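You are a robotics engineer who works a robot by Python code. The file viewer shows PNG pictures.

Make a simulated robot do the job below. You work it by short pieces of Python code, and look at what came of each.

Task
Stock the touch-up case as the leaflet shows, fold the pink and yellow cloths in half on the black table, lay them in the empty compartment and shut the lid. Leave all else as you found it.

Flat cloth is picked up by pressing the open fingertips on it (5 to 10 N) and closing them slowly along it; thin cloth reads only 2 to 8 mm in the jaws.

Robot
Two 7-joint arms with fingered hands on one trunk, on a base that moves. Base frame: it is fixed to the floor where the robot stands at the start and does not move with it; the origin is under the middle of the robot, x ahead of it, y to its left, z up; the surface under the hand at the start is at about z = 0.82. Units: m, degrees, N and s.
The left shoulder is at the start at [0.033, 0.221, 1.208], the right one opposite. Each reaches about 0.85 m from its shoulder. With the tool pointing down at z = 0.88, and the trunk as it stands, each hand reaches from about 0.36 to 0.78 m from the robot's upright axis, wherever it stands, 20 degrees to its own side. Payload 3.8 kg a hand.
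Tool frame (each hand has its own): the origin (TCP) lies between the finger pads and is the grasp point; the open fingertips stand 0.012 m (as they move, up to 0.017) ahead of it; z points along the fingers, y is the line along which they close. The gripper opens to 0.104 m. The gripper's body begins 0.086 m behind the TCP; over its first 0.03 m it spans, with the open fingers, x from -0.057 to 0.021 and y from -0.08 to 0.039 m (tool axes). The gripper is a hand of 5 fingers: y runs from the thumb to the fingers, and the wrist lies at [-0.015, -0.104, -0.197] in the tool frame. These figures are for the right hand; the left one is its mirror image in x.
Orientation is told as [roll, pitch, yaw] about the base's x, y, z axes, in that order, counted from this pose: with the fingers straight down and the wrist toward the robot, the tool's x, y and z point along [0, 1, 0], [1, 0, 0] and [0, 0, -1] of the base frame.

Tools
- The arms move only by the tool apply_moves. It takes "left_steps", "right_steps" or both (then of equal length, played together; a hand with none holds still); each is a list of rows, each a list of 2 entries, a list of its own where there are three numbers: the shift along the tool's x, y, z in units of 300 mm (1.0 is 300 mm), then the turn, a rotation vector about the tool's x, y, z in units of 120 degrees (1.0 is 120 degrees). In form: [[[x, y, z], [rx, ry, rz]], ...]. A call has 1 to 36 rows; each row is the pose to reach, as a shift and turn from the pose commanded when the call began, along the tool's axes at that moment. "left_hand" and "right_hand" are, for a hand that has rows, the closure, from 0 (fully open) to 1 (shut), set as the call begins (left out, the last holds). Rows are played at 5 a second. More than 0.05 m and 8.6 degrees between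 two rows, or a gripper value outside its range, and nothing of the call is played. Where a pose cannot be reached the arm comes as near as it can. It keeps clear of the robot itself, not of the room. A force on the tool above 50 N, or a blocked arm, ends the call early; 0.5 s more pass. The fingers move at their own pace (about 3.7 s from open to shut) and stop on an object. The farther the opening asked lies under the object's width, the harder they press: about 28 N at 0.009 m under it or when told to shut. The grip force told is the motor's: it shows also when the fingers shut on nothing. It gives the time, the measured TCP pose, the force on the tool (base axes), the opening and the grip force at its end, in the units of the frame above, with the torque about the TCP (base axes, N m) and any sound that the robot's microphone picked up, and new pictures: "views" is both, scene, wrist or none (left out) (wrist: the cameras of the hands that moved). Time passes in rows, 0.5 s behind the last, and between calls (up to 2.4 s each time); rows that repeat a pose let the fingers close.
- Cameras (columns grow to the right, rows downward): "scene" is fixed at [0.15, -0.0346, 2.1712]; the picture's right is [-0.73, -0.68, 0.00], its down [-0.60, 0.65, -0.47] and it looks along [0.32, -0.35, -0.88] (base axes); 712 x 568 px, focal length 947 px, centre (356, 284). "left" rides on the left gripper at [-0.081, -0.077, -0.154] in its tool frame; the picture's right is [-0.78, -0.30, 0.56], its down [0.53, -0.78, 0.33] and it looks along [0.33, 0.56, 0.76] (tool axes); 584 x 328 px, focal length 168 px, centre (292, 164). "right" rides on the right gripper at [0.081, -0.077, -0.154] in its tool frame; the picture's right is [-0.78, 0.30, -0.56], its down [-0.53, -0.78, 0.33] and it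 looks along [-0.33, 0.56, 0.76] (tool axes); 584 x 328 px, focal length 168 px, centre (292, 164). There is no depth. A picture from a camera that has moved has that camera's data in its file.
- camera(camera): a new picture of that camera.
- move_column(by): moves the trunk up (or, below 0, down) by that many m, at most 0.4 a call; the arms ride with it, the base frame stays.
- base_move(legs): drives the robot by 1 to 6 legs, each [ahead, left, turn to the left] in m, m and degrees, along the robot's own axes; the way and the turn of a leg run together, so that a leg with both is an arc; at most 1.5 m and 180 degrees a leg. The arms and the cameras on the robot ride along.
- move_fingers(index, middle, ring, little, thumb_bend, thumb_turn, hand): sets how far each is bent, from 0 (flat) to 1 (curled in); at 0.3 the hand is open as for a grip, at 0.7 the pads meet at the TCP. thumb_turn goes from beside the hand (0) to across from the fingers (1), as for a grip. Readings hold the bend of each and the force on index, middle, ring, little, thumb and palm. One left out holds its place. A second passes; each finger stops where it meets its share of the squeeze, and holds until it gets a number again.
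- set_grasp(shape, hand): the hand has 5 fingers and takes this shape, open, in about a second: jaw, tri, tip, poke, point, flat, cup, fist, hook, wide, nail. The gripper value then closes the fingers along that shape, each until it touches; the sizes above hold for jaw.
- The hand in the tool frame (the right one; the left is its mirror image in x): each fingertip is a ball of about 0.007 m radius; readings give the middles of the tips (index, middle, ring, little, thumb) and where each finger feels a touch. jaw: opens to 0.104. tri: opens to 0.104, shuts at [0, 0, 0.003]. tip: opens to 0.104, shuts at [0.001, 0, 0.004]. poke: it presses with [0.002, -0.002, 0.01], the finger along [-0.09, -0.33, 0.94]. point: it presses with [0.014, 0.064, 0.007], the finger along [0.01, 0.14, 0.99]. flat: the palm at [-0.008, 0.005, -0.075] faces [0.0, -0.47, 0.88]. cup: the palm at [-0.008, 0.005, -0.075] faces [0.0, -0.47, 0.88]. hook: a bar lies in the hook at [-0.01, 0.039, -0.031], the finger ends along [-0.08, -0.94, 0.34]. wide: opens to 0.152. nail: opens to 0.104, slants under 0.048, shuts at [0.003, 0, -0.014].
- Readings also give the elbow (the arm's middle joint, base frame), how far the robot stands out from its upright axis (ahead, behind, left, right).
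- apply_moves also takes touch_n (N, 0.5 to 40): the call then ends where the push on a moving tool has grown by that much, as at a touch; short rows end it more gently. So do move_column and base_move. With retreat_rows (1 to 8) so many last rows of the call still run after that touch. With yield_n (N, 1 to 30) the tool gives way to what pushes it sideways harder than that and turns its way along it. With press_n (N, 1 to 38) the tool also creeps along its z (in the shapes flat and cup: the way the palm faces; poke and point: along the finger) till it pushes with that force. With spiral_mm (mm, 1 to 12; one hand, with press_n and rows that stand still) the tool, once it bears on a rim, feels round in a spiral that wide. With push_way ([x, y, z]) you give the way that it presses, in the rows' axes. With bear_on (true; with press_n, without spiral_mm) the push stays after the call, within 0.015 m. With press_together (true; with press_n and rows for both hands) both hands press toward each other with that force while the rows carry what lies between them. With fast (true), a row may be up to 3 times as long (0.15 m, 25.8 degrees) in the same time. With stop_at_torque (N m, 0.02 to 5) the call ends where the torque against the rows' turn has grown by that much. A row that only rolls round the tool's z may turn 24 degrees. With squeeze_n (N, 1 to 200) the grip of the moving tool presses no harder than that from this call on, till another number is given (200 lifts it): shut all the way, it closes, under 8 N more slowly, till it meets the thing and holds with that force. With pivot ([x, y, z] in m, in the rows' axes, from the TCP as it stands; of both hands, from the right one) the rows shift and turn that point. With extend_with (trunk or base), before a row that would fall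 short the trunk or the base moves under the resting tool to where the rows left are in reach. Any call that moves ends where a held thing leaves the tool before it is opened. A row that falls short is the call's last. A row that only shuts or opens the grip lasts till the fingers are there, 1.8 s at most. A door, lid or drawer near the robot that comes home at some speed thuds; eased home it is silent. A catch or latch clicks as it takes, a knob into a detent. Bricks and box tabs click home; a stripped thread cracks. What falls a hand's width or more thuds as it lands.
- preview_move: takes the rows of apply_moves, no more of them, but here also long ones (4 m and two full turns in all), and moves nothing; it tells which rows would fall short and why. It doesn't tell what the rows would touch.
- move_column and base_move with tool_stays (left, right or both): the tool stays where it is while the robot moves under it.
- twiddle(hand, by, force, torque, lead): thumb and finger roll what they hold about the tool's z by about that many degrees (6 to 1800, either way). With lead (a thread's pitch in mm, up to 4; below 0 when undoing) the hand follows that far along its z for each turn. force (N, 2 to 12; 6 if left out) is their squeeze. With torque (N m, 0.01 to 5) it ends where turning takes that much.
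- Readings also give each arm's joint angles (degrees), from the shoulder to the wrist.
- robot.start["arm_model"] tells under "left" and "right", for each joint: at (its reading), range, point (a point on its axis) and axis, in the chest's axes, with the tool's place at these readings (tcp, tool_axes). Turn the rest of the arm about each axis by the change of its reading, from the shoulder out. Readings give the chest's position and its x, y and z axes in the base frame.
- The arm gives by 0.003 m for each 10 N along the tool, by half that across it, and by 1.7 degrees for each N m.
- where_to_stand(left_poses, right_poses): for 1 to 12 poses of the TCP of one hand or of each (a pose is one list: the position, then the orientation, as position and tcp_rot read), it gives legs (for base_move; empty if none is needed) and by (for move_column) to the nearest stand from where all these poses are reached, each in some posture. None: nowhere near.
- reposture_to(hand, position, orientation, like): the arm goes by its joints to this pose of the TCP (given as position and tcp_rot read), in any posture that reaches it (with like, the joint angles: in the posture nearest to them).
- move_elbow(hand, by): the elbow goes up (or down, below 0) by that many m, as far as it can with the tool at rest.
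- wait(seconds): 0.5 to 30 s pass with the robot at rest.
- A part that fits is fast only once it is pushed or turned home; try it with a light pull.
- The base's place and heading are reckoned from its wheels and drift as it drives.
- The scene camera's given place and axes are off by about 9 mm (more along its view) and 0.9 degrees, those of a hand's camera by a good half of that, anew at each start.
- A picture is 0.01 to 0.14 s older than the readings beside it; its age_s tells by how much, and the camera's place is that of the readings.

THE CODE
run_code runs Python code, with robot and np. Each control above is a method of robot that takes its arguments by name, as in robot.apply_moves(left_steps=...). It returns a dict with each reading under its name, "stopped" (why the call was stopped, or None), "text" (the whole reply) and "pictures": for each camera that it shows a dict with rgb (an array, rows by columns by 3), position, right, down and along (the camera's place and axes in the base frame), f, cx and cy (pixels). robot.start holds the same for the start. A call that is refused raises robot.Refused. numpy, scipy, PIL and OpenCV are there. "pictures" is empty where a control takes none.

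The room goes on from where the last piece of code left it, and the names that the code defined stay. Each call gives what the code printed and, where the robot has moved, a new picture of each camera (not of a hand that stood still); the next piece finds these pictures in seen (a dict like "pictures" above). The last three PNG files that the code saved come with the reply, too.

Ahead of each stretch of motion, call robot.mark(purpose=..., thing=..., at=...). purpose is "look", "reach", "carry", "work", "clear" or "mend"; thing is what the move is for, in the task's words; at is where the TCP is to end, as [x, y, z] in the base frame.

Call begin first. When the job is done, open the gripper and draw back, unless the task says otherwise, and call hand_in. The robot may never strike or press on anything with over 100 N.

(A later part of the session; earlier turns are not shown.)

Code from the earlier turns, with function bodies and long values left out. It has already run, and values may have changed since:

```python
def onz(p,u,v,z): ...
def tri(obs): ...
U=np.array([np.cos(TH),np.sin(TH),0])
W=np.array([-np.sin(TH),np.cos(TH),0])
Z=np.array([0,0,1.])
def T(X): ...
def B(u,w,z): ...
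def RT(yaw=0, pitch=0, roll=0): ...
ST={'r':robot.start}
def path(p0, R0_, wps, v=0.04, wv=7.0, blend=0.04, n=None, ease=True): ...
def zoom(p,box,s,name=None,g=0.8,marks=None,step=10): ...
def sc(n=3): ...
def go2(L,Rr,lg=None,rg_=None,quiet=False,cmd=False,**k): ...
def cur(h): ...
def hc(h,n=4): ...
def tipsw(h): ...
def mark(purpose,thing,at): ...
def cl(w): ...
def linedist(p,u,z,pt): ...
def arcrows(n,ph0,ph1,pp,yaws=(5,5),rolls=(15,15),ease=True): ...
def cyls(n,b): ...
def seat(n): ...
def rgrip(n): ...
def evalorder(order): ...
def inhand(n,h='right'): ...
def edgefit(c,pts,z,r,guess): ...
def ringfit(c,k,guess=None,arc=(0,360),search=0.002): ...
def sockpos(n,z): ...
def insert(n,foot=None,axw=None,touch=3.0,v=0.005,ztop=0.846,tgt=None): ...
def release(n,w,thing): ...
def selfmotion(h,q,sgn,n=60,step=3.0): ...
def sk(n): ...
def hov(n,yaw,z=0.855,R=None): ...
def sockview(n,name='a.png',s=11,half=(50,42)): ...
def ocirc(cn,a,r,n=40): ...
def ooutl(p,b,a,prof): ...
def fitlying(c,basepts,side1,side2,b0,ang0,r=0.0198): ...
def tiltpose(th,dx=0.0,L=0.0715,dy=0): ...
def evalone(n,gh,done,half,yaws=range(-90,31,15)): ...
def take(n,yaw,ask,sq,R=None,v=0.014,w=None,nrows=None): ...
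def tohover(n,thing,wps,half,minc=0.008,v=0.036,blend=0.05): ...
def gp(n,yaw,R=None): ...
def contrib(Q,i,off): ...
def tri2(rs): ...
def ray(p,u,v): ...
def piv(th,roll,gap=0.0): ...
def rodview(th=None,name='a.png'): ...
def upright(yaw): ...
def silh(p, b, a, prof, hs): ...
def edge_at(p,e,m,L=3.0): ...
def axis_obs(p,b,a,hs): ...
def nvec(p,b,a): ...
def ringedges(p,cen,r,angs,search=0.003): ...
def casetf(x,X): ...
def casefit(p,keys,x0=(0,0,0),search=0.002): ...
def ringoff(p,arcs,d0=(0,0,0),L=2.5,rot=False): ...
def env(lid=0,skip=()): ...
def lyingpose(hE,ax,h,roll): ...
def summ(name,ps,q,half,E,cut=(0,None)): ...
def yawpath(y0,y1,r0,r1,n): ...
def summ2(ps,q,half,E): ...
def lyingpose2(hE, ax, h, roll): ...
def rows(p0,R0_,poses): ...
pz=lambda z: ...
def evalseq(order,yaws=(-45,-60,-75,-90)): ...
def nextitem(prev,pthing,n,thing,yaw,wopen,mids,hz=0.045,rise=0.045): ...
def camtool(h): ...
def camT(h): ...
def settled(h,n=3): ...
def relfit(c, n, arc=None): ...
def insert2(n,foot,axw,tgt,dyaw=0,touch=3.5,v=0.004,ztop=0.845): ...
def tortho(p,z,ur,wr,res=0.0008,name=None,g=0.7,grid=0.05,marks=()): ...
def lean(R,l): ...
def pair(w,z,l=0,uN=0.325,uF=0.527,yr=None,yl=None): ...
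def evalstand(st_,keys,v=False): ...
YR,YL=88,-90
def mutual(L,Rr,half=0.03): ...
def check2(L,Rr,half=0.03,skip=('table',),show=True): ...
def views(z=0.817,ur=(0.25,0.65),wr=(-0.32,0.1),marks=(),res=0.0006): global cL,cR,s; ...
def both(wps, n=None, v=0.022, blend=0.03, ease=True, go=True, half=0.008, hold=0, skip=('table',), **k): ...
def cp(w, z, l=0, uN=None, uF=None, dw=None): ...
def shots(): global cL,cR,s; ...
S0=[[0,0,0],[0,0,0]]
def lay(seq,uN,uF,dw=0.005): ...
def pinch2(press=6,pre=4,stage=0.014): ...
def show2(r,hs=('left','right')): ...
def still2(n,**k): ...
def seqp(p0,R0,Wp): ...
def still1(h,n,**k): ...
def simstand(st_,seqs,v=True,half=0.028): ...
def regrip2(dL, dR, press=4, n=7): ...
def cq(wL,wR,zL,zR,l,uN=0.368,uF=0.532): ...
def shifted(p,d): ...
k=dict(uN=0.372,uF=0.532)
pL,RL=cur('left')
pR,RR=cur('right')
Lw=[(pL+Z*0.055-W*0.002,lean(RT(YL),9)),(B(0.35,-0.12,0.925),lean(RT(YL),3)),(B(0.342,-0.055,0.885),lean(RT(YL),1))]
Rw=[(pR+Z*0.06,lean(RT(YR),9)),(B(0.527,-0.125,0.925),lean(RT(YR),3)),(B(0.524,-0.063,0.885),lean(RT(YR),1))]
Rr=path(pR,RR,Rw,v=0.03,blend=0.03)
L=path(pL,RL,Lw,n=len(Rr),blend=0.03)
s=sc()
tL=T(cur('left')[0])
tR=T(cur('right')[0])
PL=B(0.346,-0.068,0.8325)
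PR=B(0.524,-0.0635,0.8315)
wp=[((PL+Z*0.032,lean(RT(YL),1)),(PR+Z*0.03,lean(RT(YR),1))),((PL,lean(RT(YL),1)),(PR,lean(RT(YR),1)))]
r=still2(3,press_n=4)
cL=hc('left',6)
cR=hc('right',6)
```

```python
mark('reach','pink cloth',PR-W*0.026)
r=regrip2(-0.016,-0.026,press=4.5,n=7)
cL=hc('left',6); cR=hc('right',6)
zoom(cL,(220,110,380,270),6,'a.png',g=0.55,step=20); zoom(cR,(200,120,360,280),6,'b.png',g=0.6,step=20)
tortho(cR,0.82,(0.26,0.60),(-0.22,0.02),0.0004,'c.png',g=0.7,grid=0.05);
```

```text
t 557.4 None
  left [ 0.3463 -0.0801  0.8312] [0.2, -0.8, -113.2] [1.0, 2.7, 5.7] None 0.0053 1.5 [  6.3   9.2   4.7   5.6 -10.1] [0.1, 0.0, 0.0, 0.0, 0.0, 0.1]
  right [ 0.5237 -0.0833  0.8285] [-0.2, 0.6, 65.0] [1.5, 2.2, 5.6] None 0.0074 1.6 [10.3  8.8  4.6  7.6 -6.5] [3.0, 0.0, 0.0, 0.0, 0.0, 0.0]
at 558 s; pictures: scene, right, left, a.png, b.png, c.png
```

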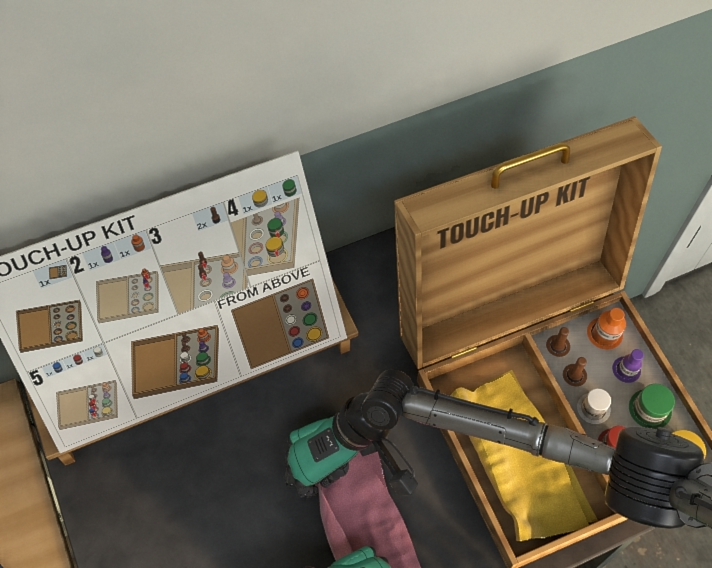

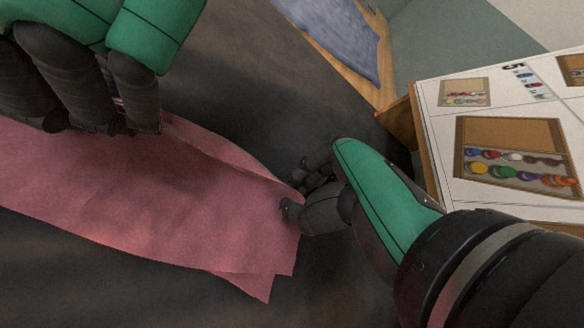

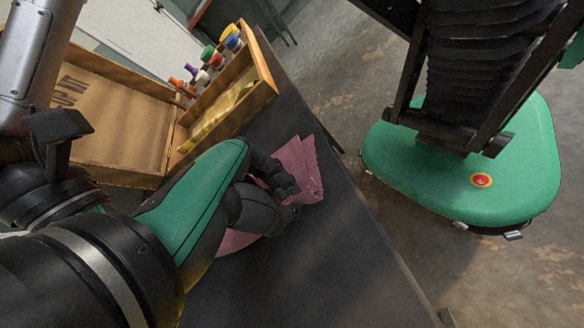

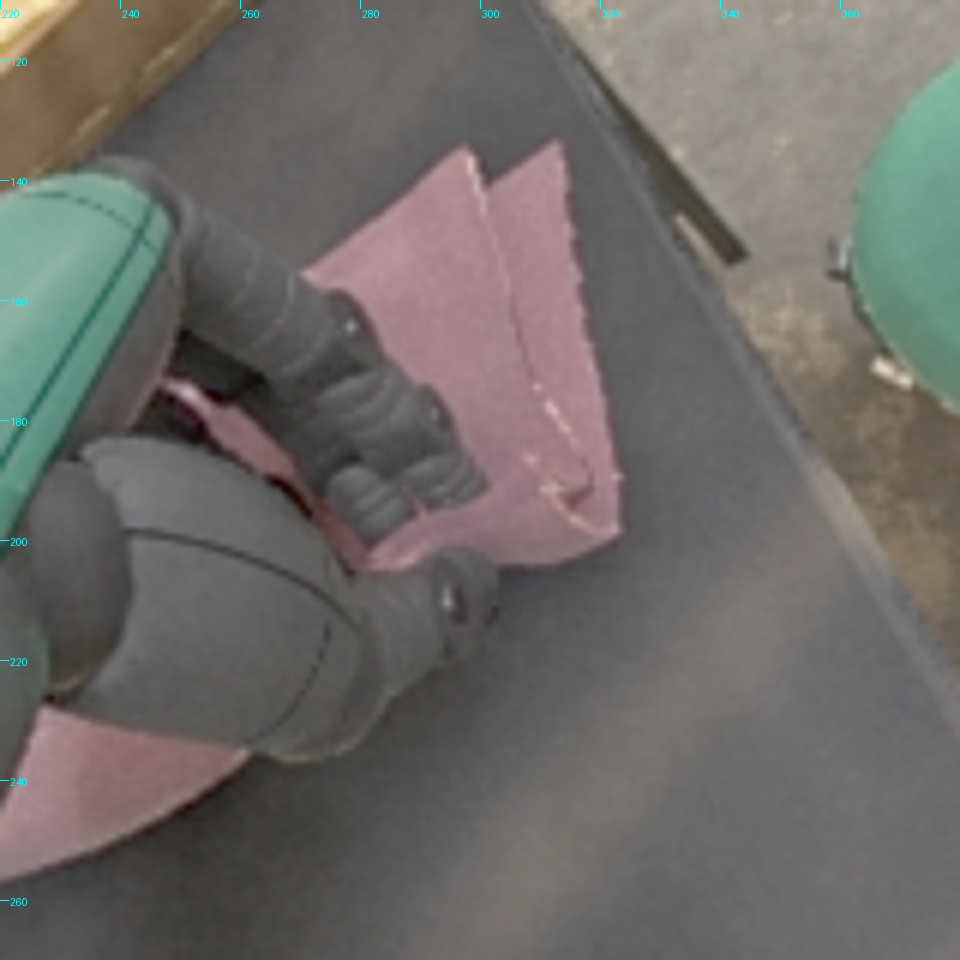

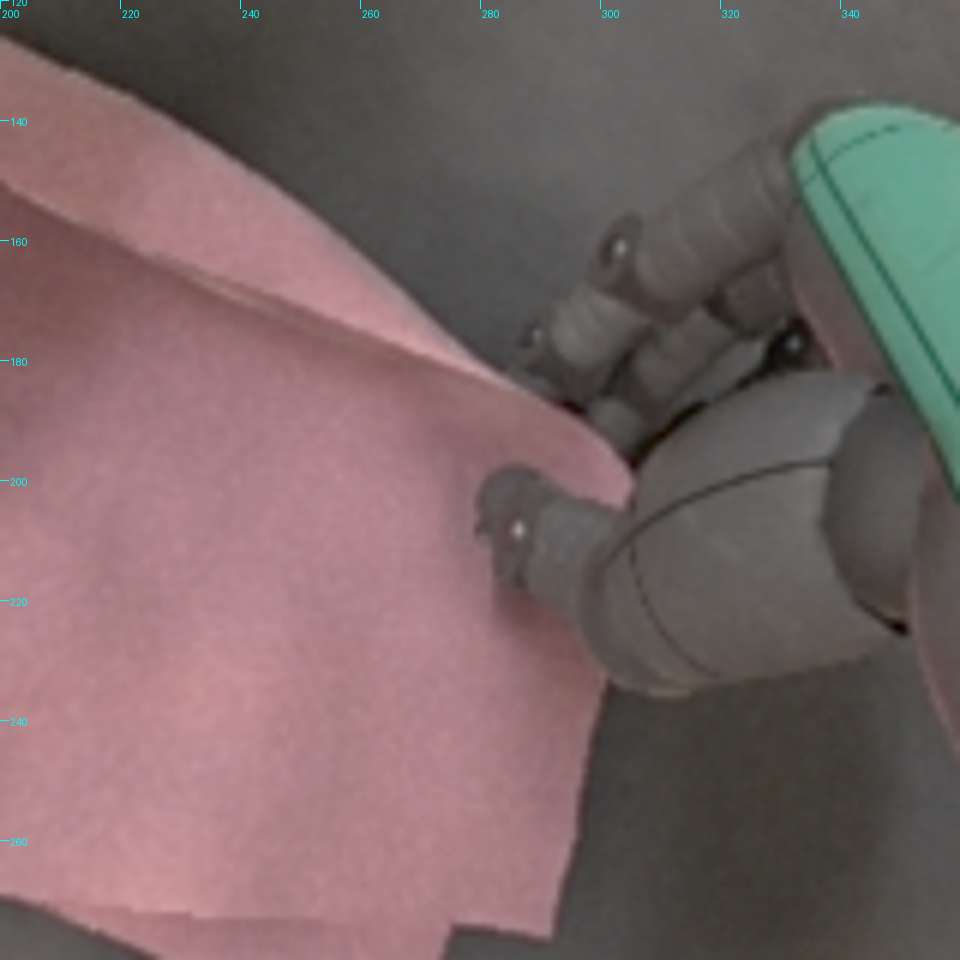

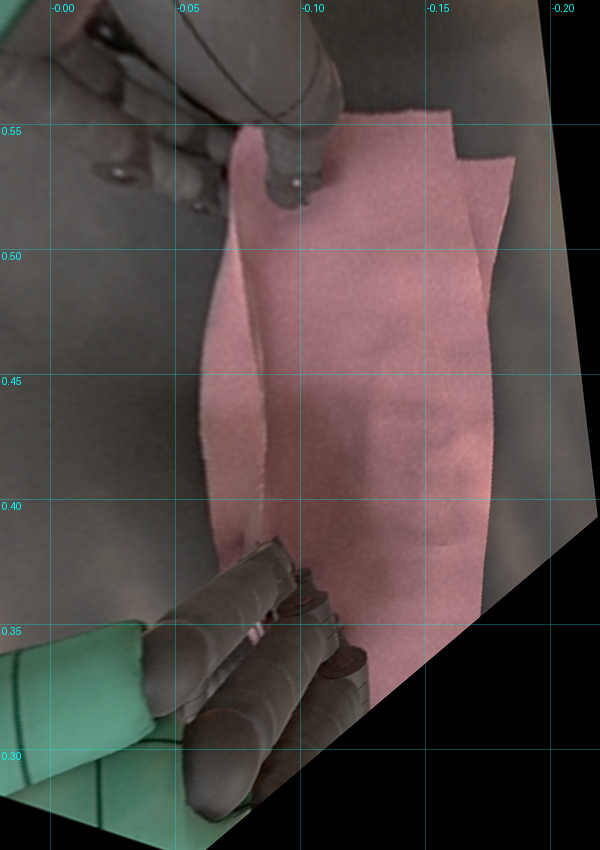

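```python
r=still1('left',2,press_n=3.5,left_hand=1.0)
p,R=cur('right'); R1=lean(RT(YR),-2.0)
mark('mend','pink cloth',p-W*0.01)
ps=path(p,R,[(p-W*0.009-U*0.004,R1)],n=5,ease=False)+[(p-W*0.009-U*0.004,R1)]
r=robot.apply_moves(right_steps=rows(p,R,ps),right_hand=cl(0.035),press_n=4); ST['r']=r; show2(r,('right',))
cL=hc('left',6); cR=hc('right',6)
tp=tipsw('right') if False else cur('right')[0]+np.array(r['right_fingertips'])@cur('right')[1].T
print(T(tp[0]),T(tp[4]))
zoom(cL,(220,110,380,270),6,'a.png',g=0.55,step=20); zoom(cR,(200,120,360,280),6,'b.png',g=0.6,step=20)
tortho(cR,0.82,(0.26,0.60),(-0.22,0.02),0.0004,'c.png',g=0.7,grid=0.05);
```

```text
t 558.8 None
  left [ 0.3466 -0.0802  0.8313] [0.3, -0.9, -113.2] [1.5, 0.2, 3.6] [1.13, 1.08, 3.27] 0.0009 27.9 [ 5.3  5.2  1.7  4.3 -6.1] [0.1, 0.1, 0.0, 0.1, 0.0, 0.0]
t 560.2 None
  right [ 0.5204 -0.0917  0.8301] [-0.4, -1.7, 65.1] [1.8, 1.9, 5.9] None 0.0372 0.0 [ 25.   23.7  25.6  26.8 -27.7] [0.0, 0.1, 0.0, 0.1, 0.0, 0.0]
[ 0.5161 -0.07    0.8265] [ 0.5206 -0.1229  0.8266]
at 560 s; pictures: scene, right, left, a.png, b.png, c.png
```

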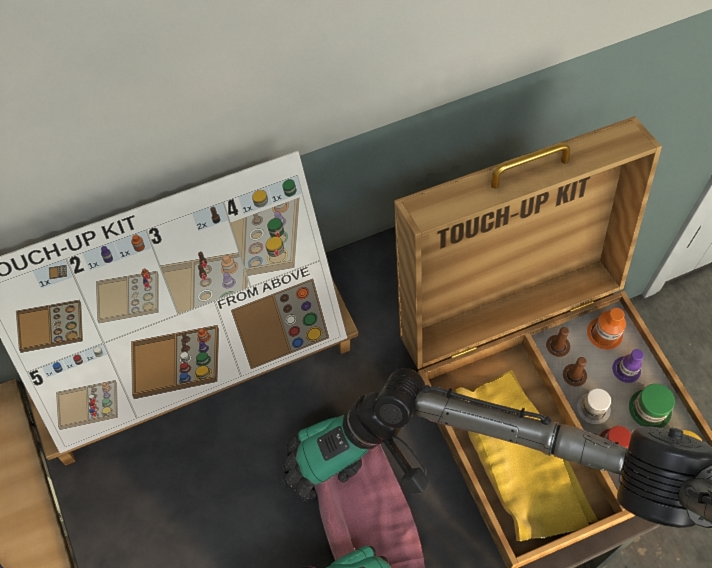

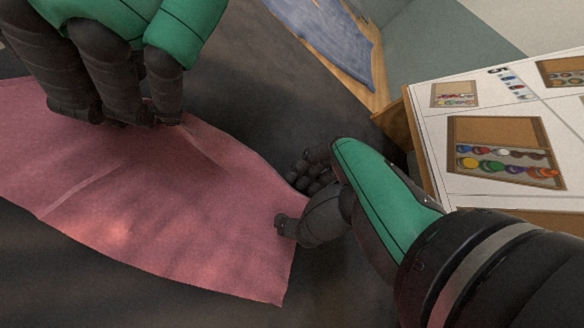

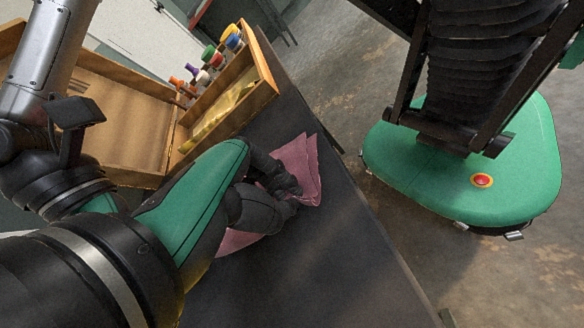

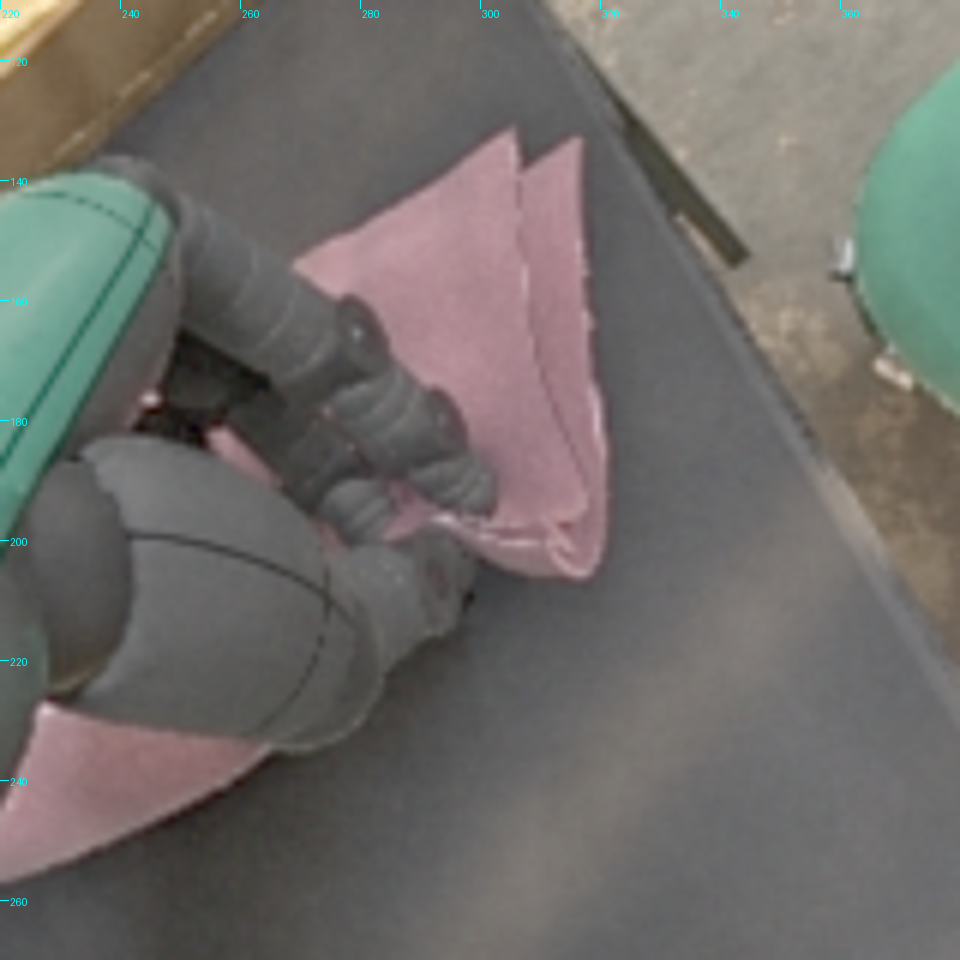

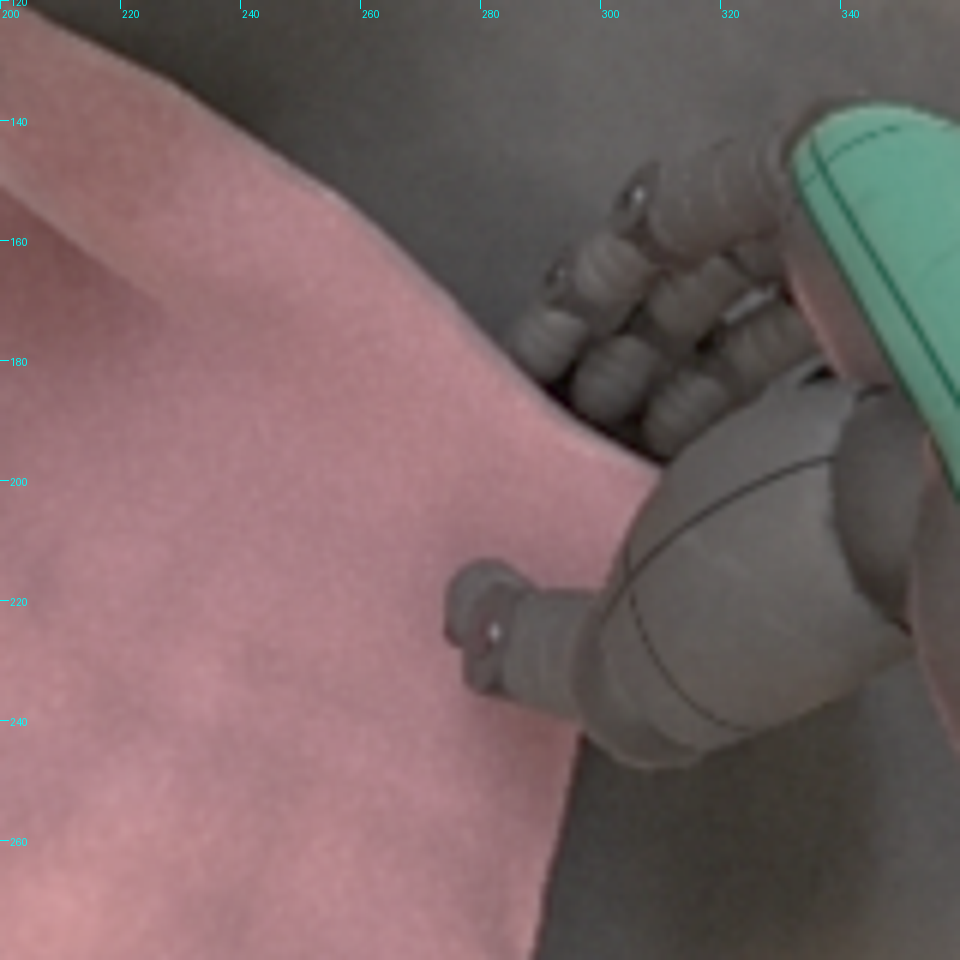

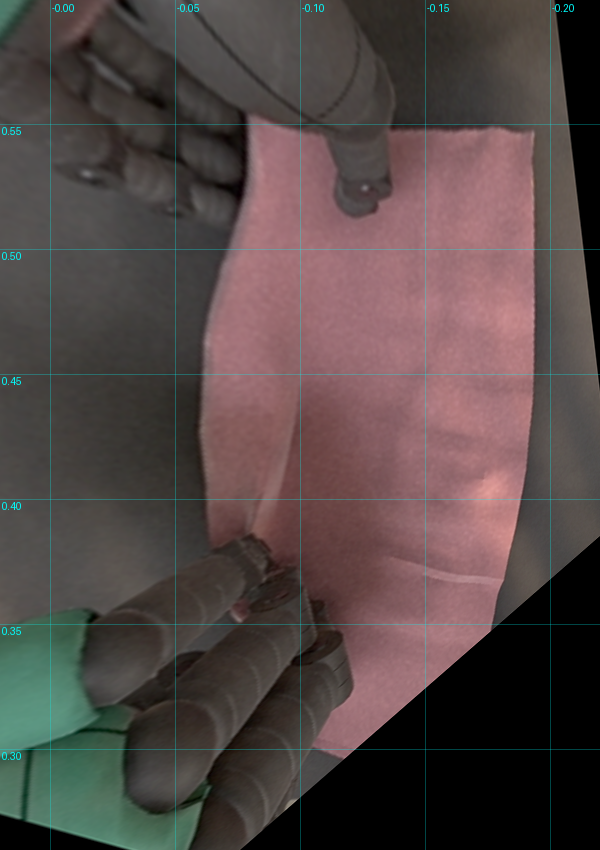

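```python
p,R=cur('right'); R1=lean(RT(YR),-1.2); n=6
ps=path(p,R,[(p-W*0.018,R1)],n=n,ease=False)+[(p-W*0.018,R1)]
mark('reach','pink cloth',p-W*0.018)
r=robot.apply_moves(right_steps=rows(p,R,ps),right_hand=cl(0.012),press_n=5); ST['r']=r; show2(r,('right',))
cR=hc('right',6)
zoom(cR,(200,120,360,280),6,'b.png',g=0.6,step=20)
tortho(cR,0.82,(0.26,0.60),(-0.22,0.02),0.0004,'c.png',g=0.7,grid=0.05);
```

```text
t 562.1 None
  right [ 0.5195 -0.1101  0.8291] [0.2, -1.7, 64.6] [0.4, 3.4, 5.6] None 0.0081 1.4 [ 9.3  8.4  4.6  6.4 -9.4] [0.1, 0.0, 0.0, 0.0, 0.1, 0.1]
at 562 s; pictures: scene, right, b.png, c.png
```

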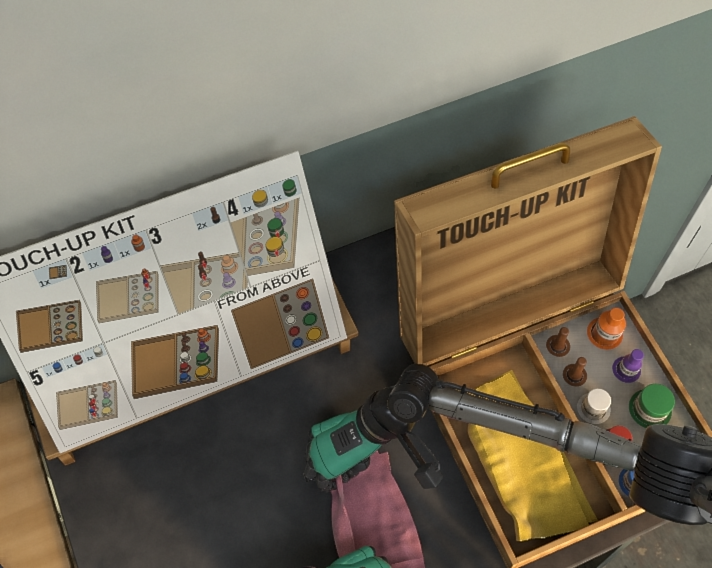

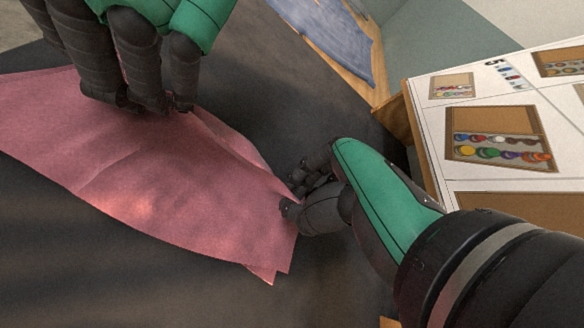

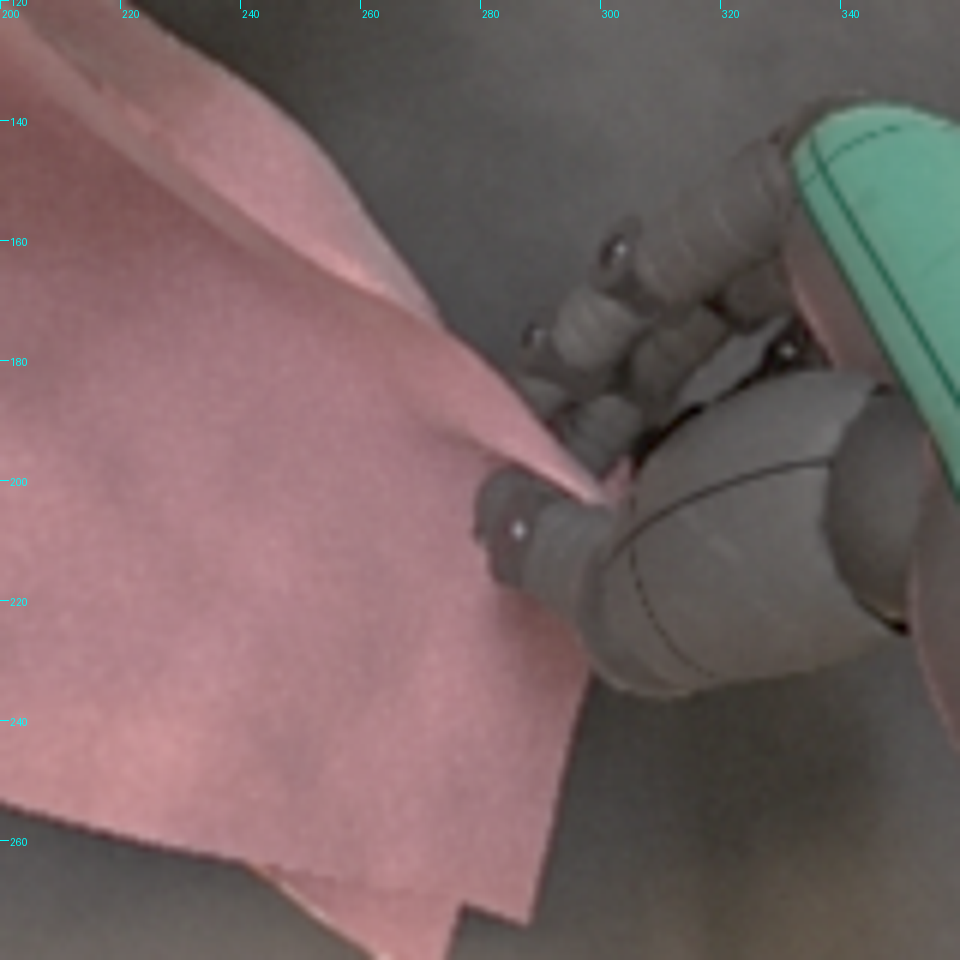

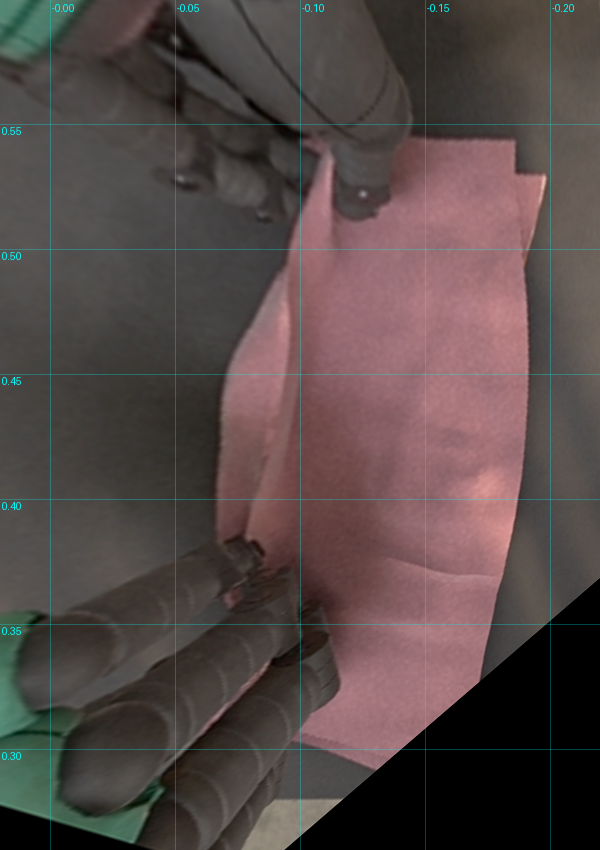

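```python
r=still1('right',2,press_n=3.5,right_hand=1.0)
wp=[((B(0.348,-0.092,0.862),lean(RT(YL),1)),(B(0.519,-0.119,0.862),lean(RT(YR),-1))),
    ((B(0.355,-0.145,0.93),RT(YL)),(B(0.525,-0.16,0.93),RT(YR))),
    cq(-0.215,-0.215,1.0,0.995,0,uN=0.368,uF=0.539)]
mark('carry','pink cloth',B(0.539,-0.345,0.86))
r=both(wp,v=0.016,blend=0.035,quiet=True); show2(r)
cL=hc('left',8); cR=hc('right',6); s=sc()
zoom(cL,(190,130,390,290),5.5,'a.png',g=0.6,step=20); zoom(cR,(40,20,360,300),3.6,'b.png',g=0.7,step=20); zoom(s,(350,370,530,568),5,'c.png',g=0.7,step=20)
```

```text
t 563.3 None
  right [ 0.5208 -0.1116  0.8295] [0.1, -1.6, 64.6] [2.0, 2.3, 4.0] [1.24, 2.4, 3.95] 0.0012 28.2 [ 7.8  5.4  2.6  2.7 -4. ] [0.0, 0.1, 0.0, 0.0, 0.0, 0.0]
left 16 [('cL', (0.134, 9, 0)), ('cF', (0.141, 9, 0)), ('floor', (0.158, 8, 0))] q [ 65.  19. -78.  92. -88.  67. 132.] marg 40.0 err 0.0003
right 16 [('lidF', (0.07, 13, 44)), ('lidL', (0.071, 11, 44)), ('leaflet', (0.103, 0, 38))] q [ 37.  36. -29.  88.  71. -77. -42.] marg 38.0 err 0.0003
['every row is in reach'] mutual (0.082, 15) step 0.3 deg 0.018 m
t 566.9 None
  left [ 0.3673 -0.2045  0.9987] [0.0, 0.0, -113.1] [0.3, 0.7, 0.0] None 0.0 27.8 [ 4.6  6.2  0.2  2.1 -6.1] [0.0, 0.1, 0.1, 0.0, 0.0, 0.0]
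  right [ 0.539  -0.2123  0.9933] [0.7, 0.3, 65.1] [0.3, -0.2, 0.0] None 0.0 28.1 [ 7.8  6.   0.3  2.3 -2.8] [0.0, 0.0, 0.0, 0.0, 0.0, 0.1]
at 567 s; pictures: scene, right, left, a.png, b.png, c.png
```

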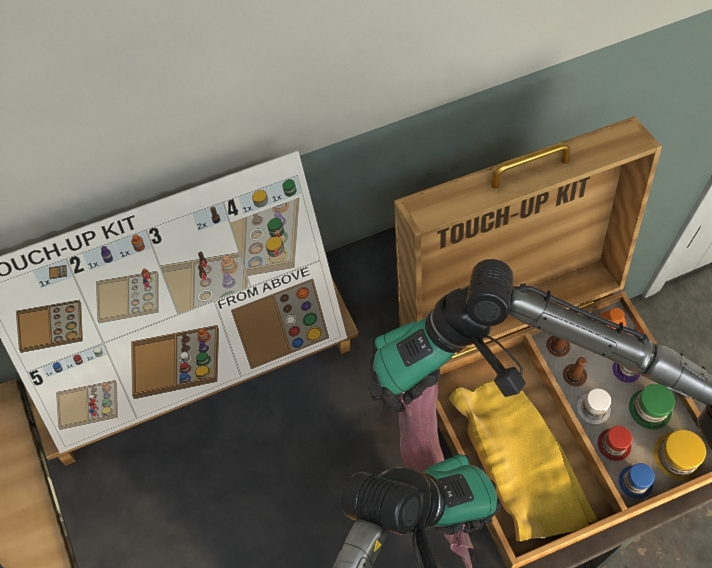

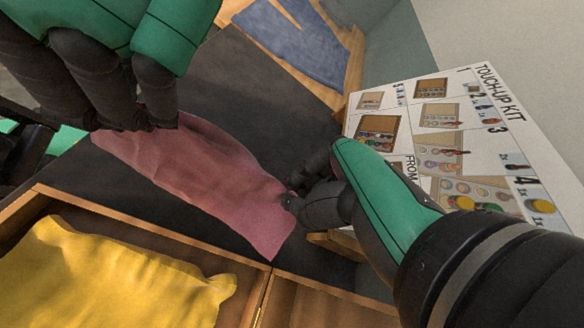

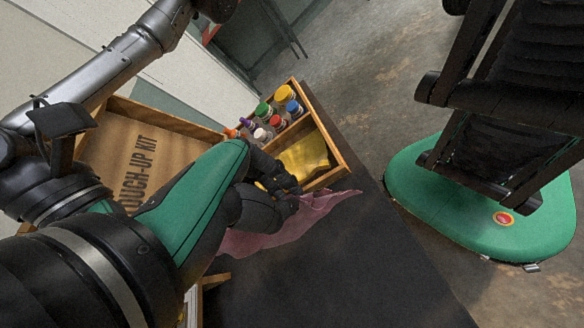

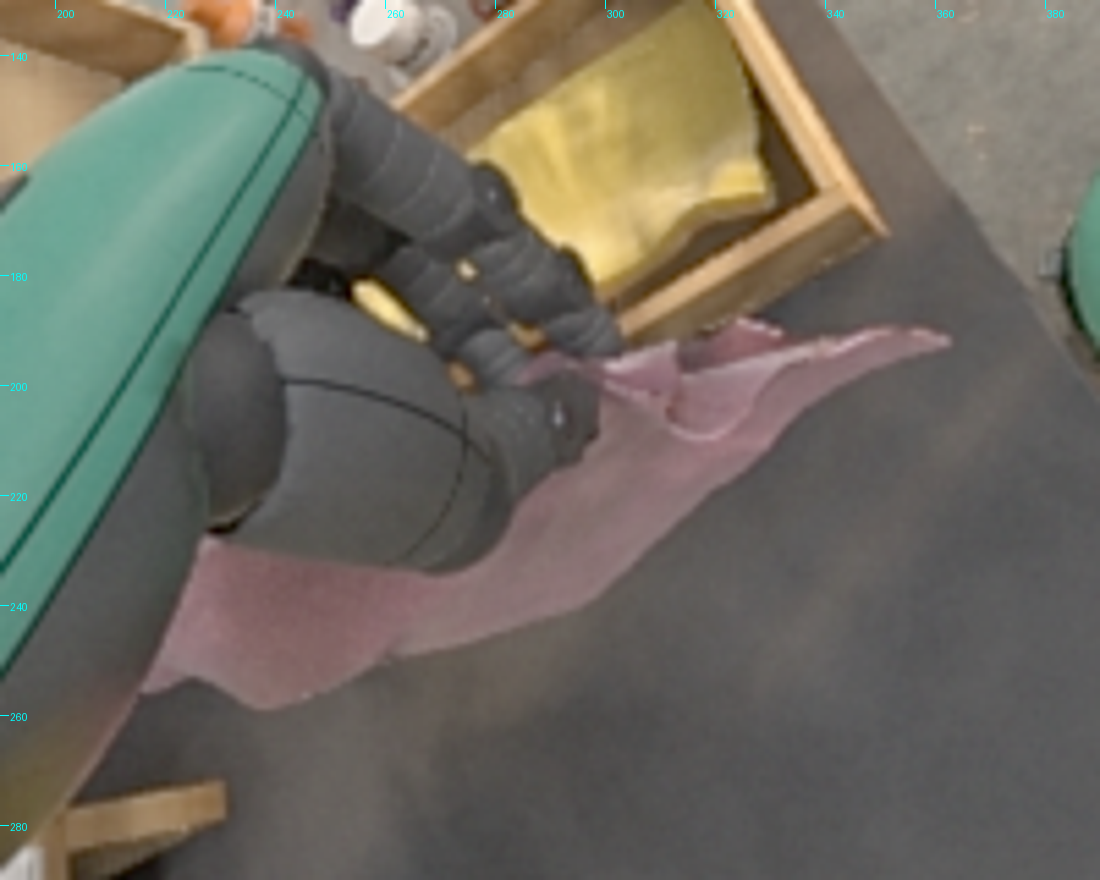

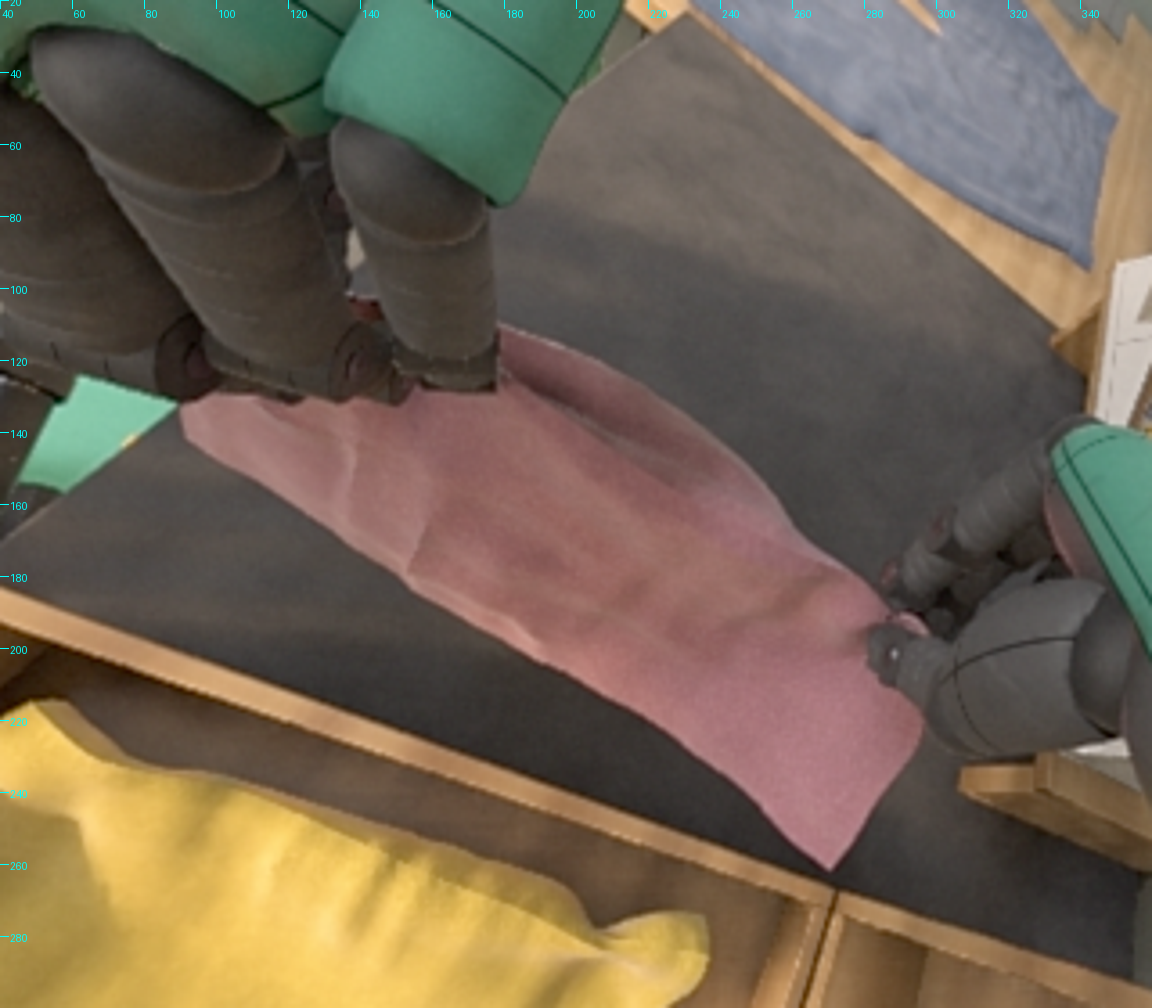

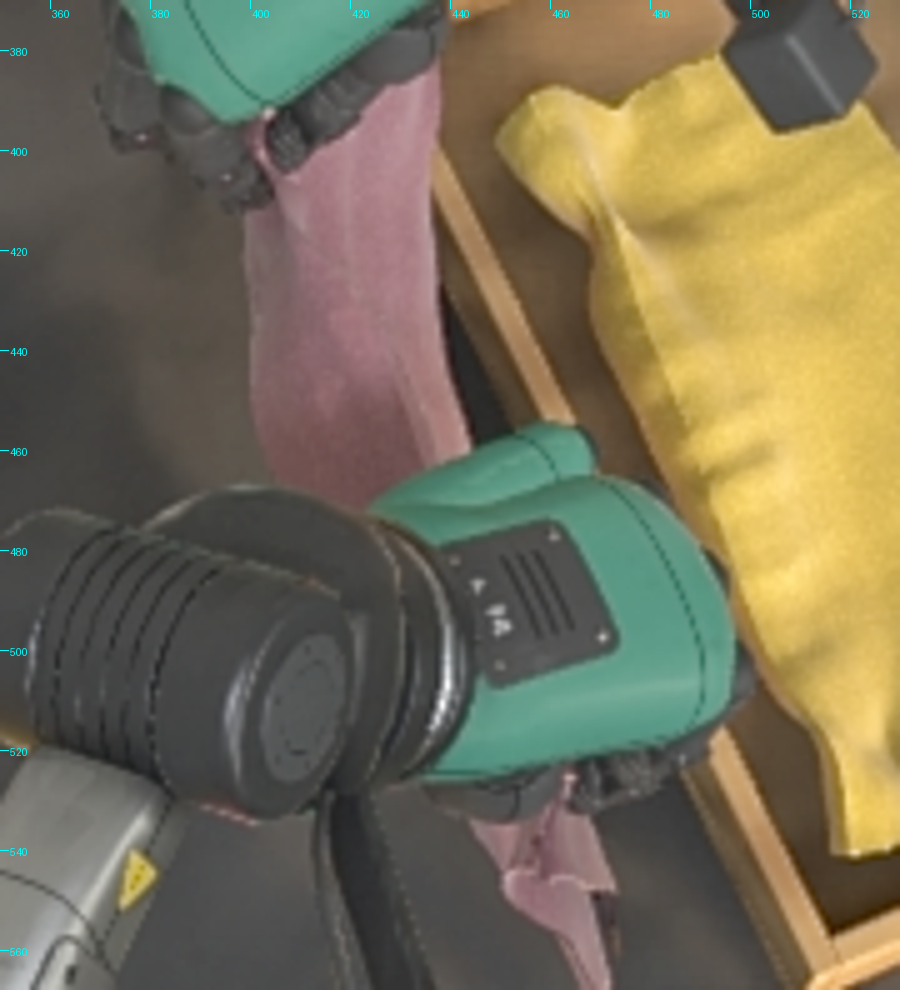

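```python
cLs=shifted(cL,-U*0.004-W*0.007-Z*0.002); cRs=shifted(cR,-U*0.002+W*0.001-Z*0.002)
for a,b in (((362.5,192),(471,570)),((332,191),(473.5,560)),((312.5,192),(473,547.5)),((317,209),(451,548))):
    X,e=tri([(cLs,*a),(s,*b)]); print(T(X),e)
for z in (0.87,0.88,0.89,0.9,0.92,0.94): print(z,'nearlow',T(onz(cLs,362.5,192,z))[:2],'neartop',T(onz(cLs,332,191,z))[:2],'fartop',T(onz(cRs,271,261,z))[:2],'farlow',T(onz(cLs,238,259,z))[:2],T(onz(cLs,215,256,z))[:2])
cL=hc('left',14); zoom(cL,(290,175,370,220),13,'a.png',g=0.55,step=10)
```

```text
[ 0.3074 -0.2044  0.9391] [array([-8.3,  0.4]), array([0.3, 8. ])]
[ 0.3237 -0.2108  0.966 ] [array([ 0.7, -1.3]), array([-1.2, -0.8])]
[ 0.3336 -0.2091  0.9991] [array([ 1., -3.]), array([-2.5, -1. ])]
[ 0.3414 -0.1891  0.9944] [array([-0.1,  1.9]), array([1.5, 0.2])]
0.87 nearlow [ 0.3047 -0.2198] neartop [ 0.3484 -0.2463] fartop [ 0.5976 -0.2767] farlow [ 0.6024 -0.2182] [ 0.6799 -0.2502]
0.88 nearlow [ 0.3039 -0.217 ] neartop [ 0.346  -0.2425] fartop [ 0.5925 -0.2771] farlow [ 0.591  -0.2154] [ 0.6658 -0.2463]
0.89 nearlow [ 0.303  -0.2141] neartop [ 0.3436 -0.2388] fartop [ 0.5874 -0.2775] farlow [ 0.5796 -0.2126] [ 0.6516 -0.2423]
0.9 nearlow [ 0.3021 -0.2113] neartop [ 0.3412 -0.235 ] fartop [ 0.5822 -0.2779] farlow [ 0.5682 -0.2098] [ 0.6375 -0.2384]
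0.92 nearlow [ 0.3004 -0.2056] neartop [ 0.3363 -0.2274] fartop [ 0.572  -0.2787] farlow [ 0.5455 -0.2043] [ 0.6093 -0.2306]
0.94 nearlow [ 0.2986 -0.1999] neartop [ 0.3315 -0.2198] fartop [ 0.5617 -0.2795] farlow [ 0.5227 -0.1987] [ 0.581  -0.2227]
at 567 s; pictures: a.png
```

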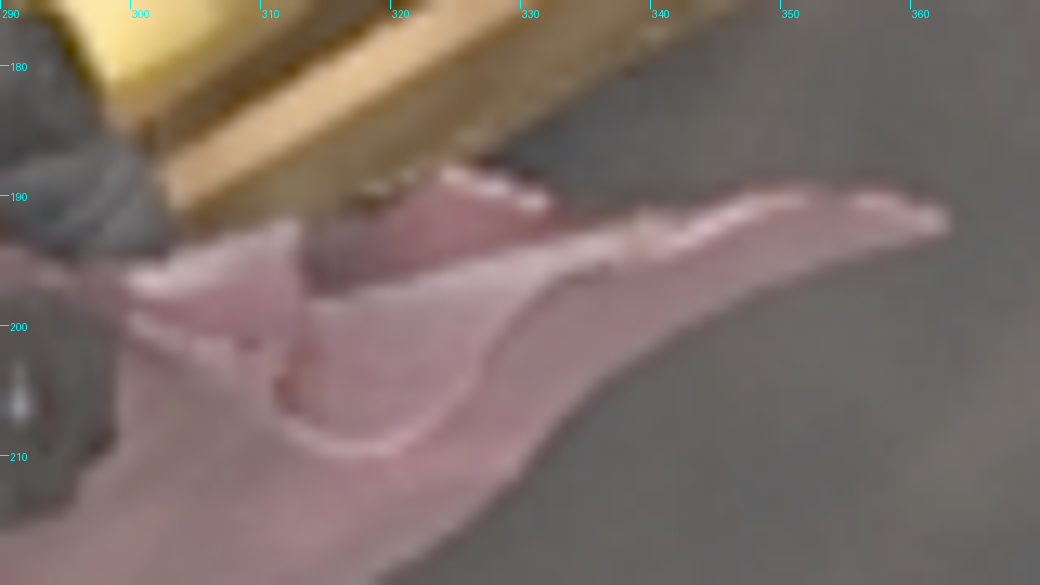

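```python
k=dict(uN=0.386,uF=0.556)
wp=[cq(-0.29,-0.29,1.006,0.998,0,uN=0.376,uF=0.546),cq(-0.395,-0.39,0.99,0.978,1,**k),cq(-0.436,-0.432,0.948,0.935,3,**k)]
ok,m=both(wp,v=0.018,blend=0.04,go=False)
if ok and m>0.015:
    r=both(wp,v=0.018,blend=0.04,quiet=True); show2(r)
    cL=hc('left',8); cR=hc('right',6); s=sc()
    zoom(cL,(180,110,420,310),4.5,'a.png',g=0.6,step=20); zoom(cR,(40,60,360,320),3.5,'b.png',g=0.7,step=20); zoom(s,(440,310,700,568),4,'c.png',g=0.7,step=20)
```

```text
left 16 [('red', (0.076, 15, 6)), ('blue', (0.08, 15, 0)), ('div', (0.089, 15, 0))] q [ 65. -18. -91.  58. -87.  52. 134.] marg 5.0 err 0.0003
right 16 [('lidL', (0.041, 7, 21)), ('lidF', (0.047, 13, 44)), ('d1_cap', (0.056, 15, 24))] q [ 19.  59. -20.  82.  92. -72. -67.] marg 40.0 err 0.0003
['every row is in reach'] mutual (0.073, 13) step 0.6 deg 0.018 m
left 16 [('red', (0.076, 15, 6)), ('blue', (0.08, 15, 0)), ('div', (0.089, 15, 0))] q [ 65. -18. -91.  58. -87.  52. 134.] marg 5.0 err 0.0003
right 16 [('lidL', (0.041, 7, 21)), ('lidF', (0.047, 13, 44)), ('d1_cap', (0.056, 15, 24))] q [ 19.  59. -20.  82.  92. -72. -67.] marg 40.0 err 0.0003
['every row is in reach'] mutual (0.073, 13) step 0.6 deg 0.018 m
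t 570.9 None
  left [ 0.3862 -0.4254  0.9469] [0.1, -3.0, -113.1] [0.1, 0.5, 0.3] None 0.0 27.8 [ 4.6  6.2  0.2  2.1 -6.1] [0.0, 0.0, 0.0, 0.0, 0.1, 0.0]
  right [ 0.556  -0.4297  0.9345] [-0.3, 2.8, 65.0] [0.1, -0.3, 0.3] None 0.0 28.1 [ 7.8  6.   0.3  2.3 -2.8] [0.1, 0.0, 0.0, 0.0, 0.0, 0.0]
at 572 s; pictures: scene, right, left, a.png, b.png, c.png
```

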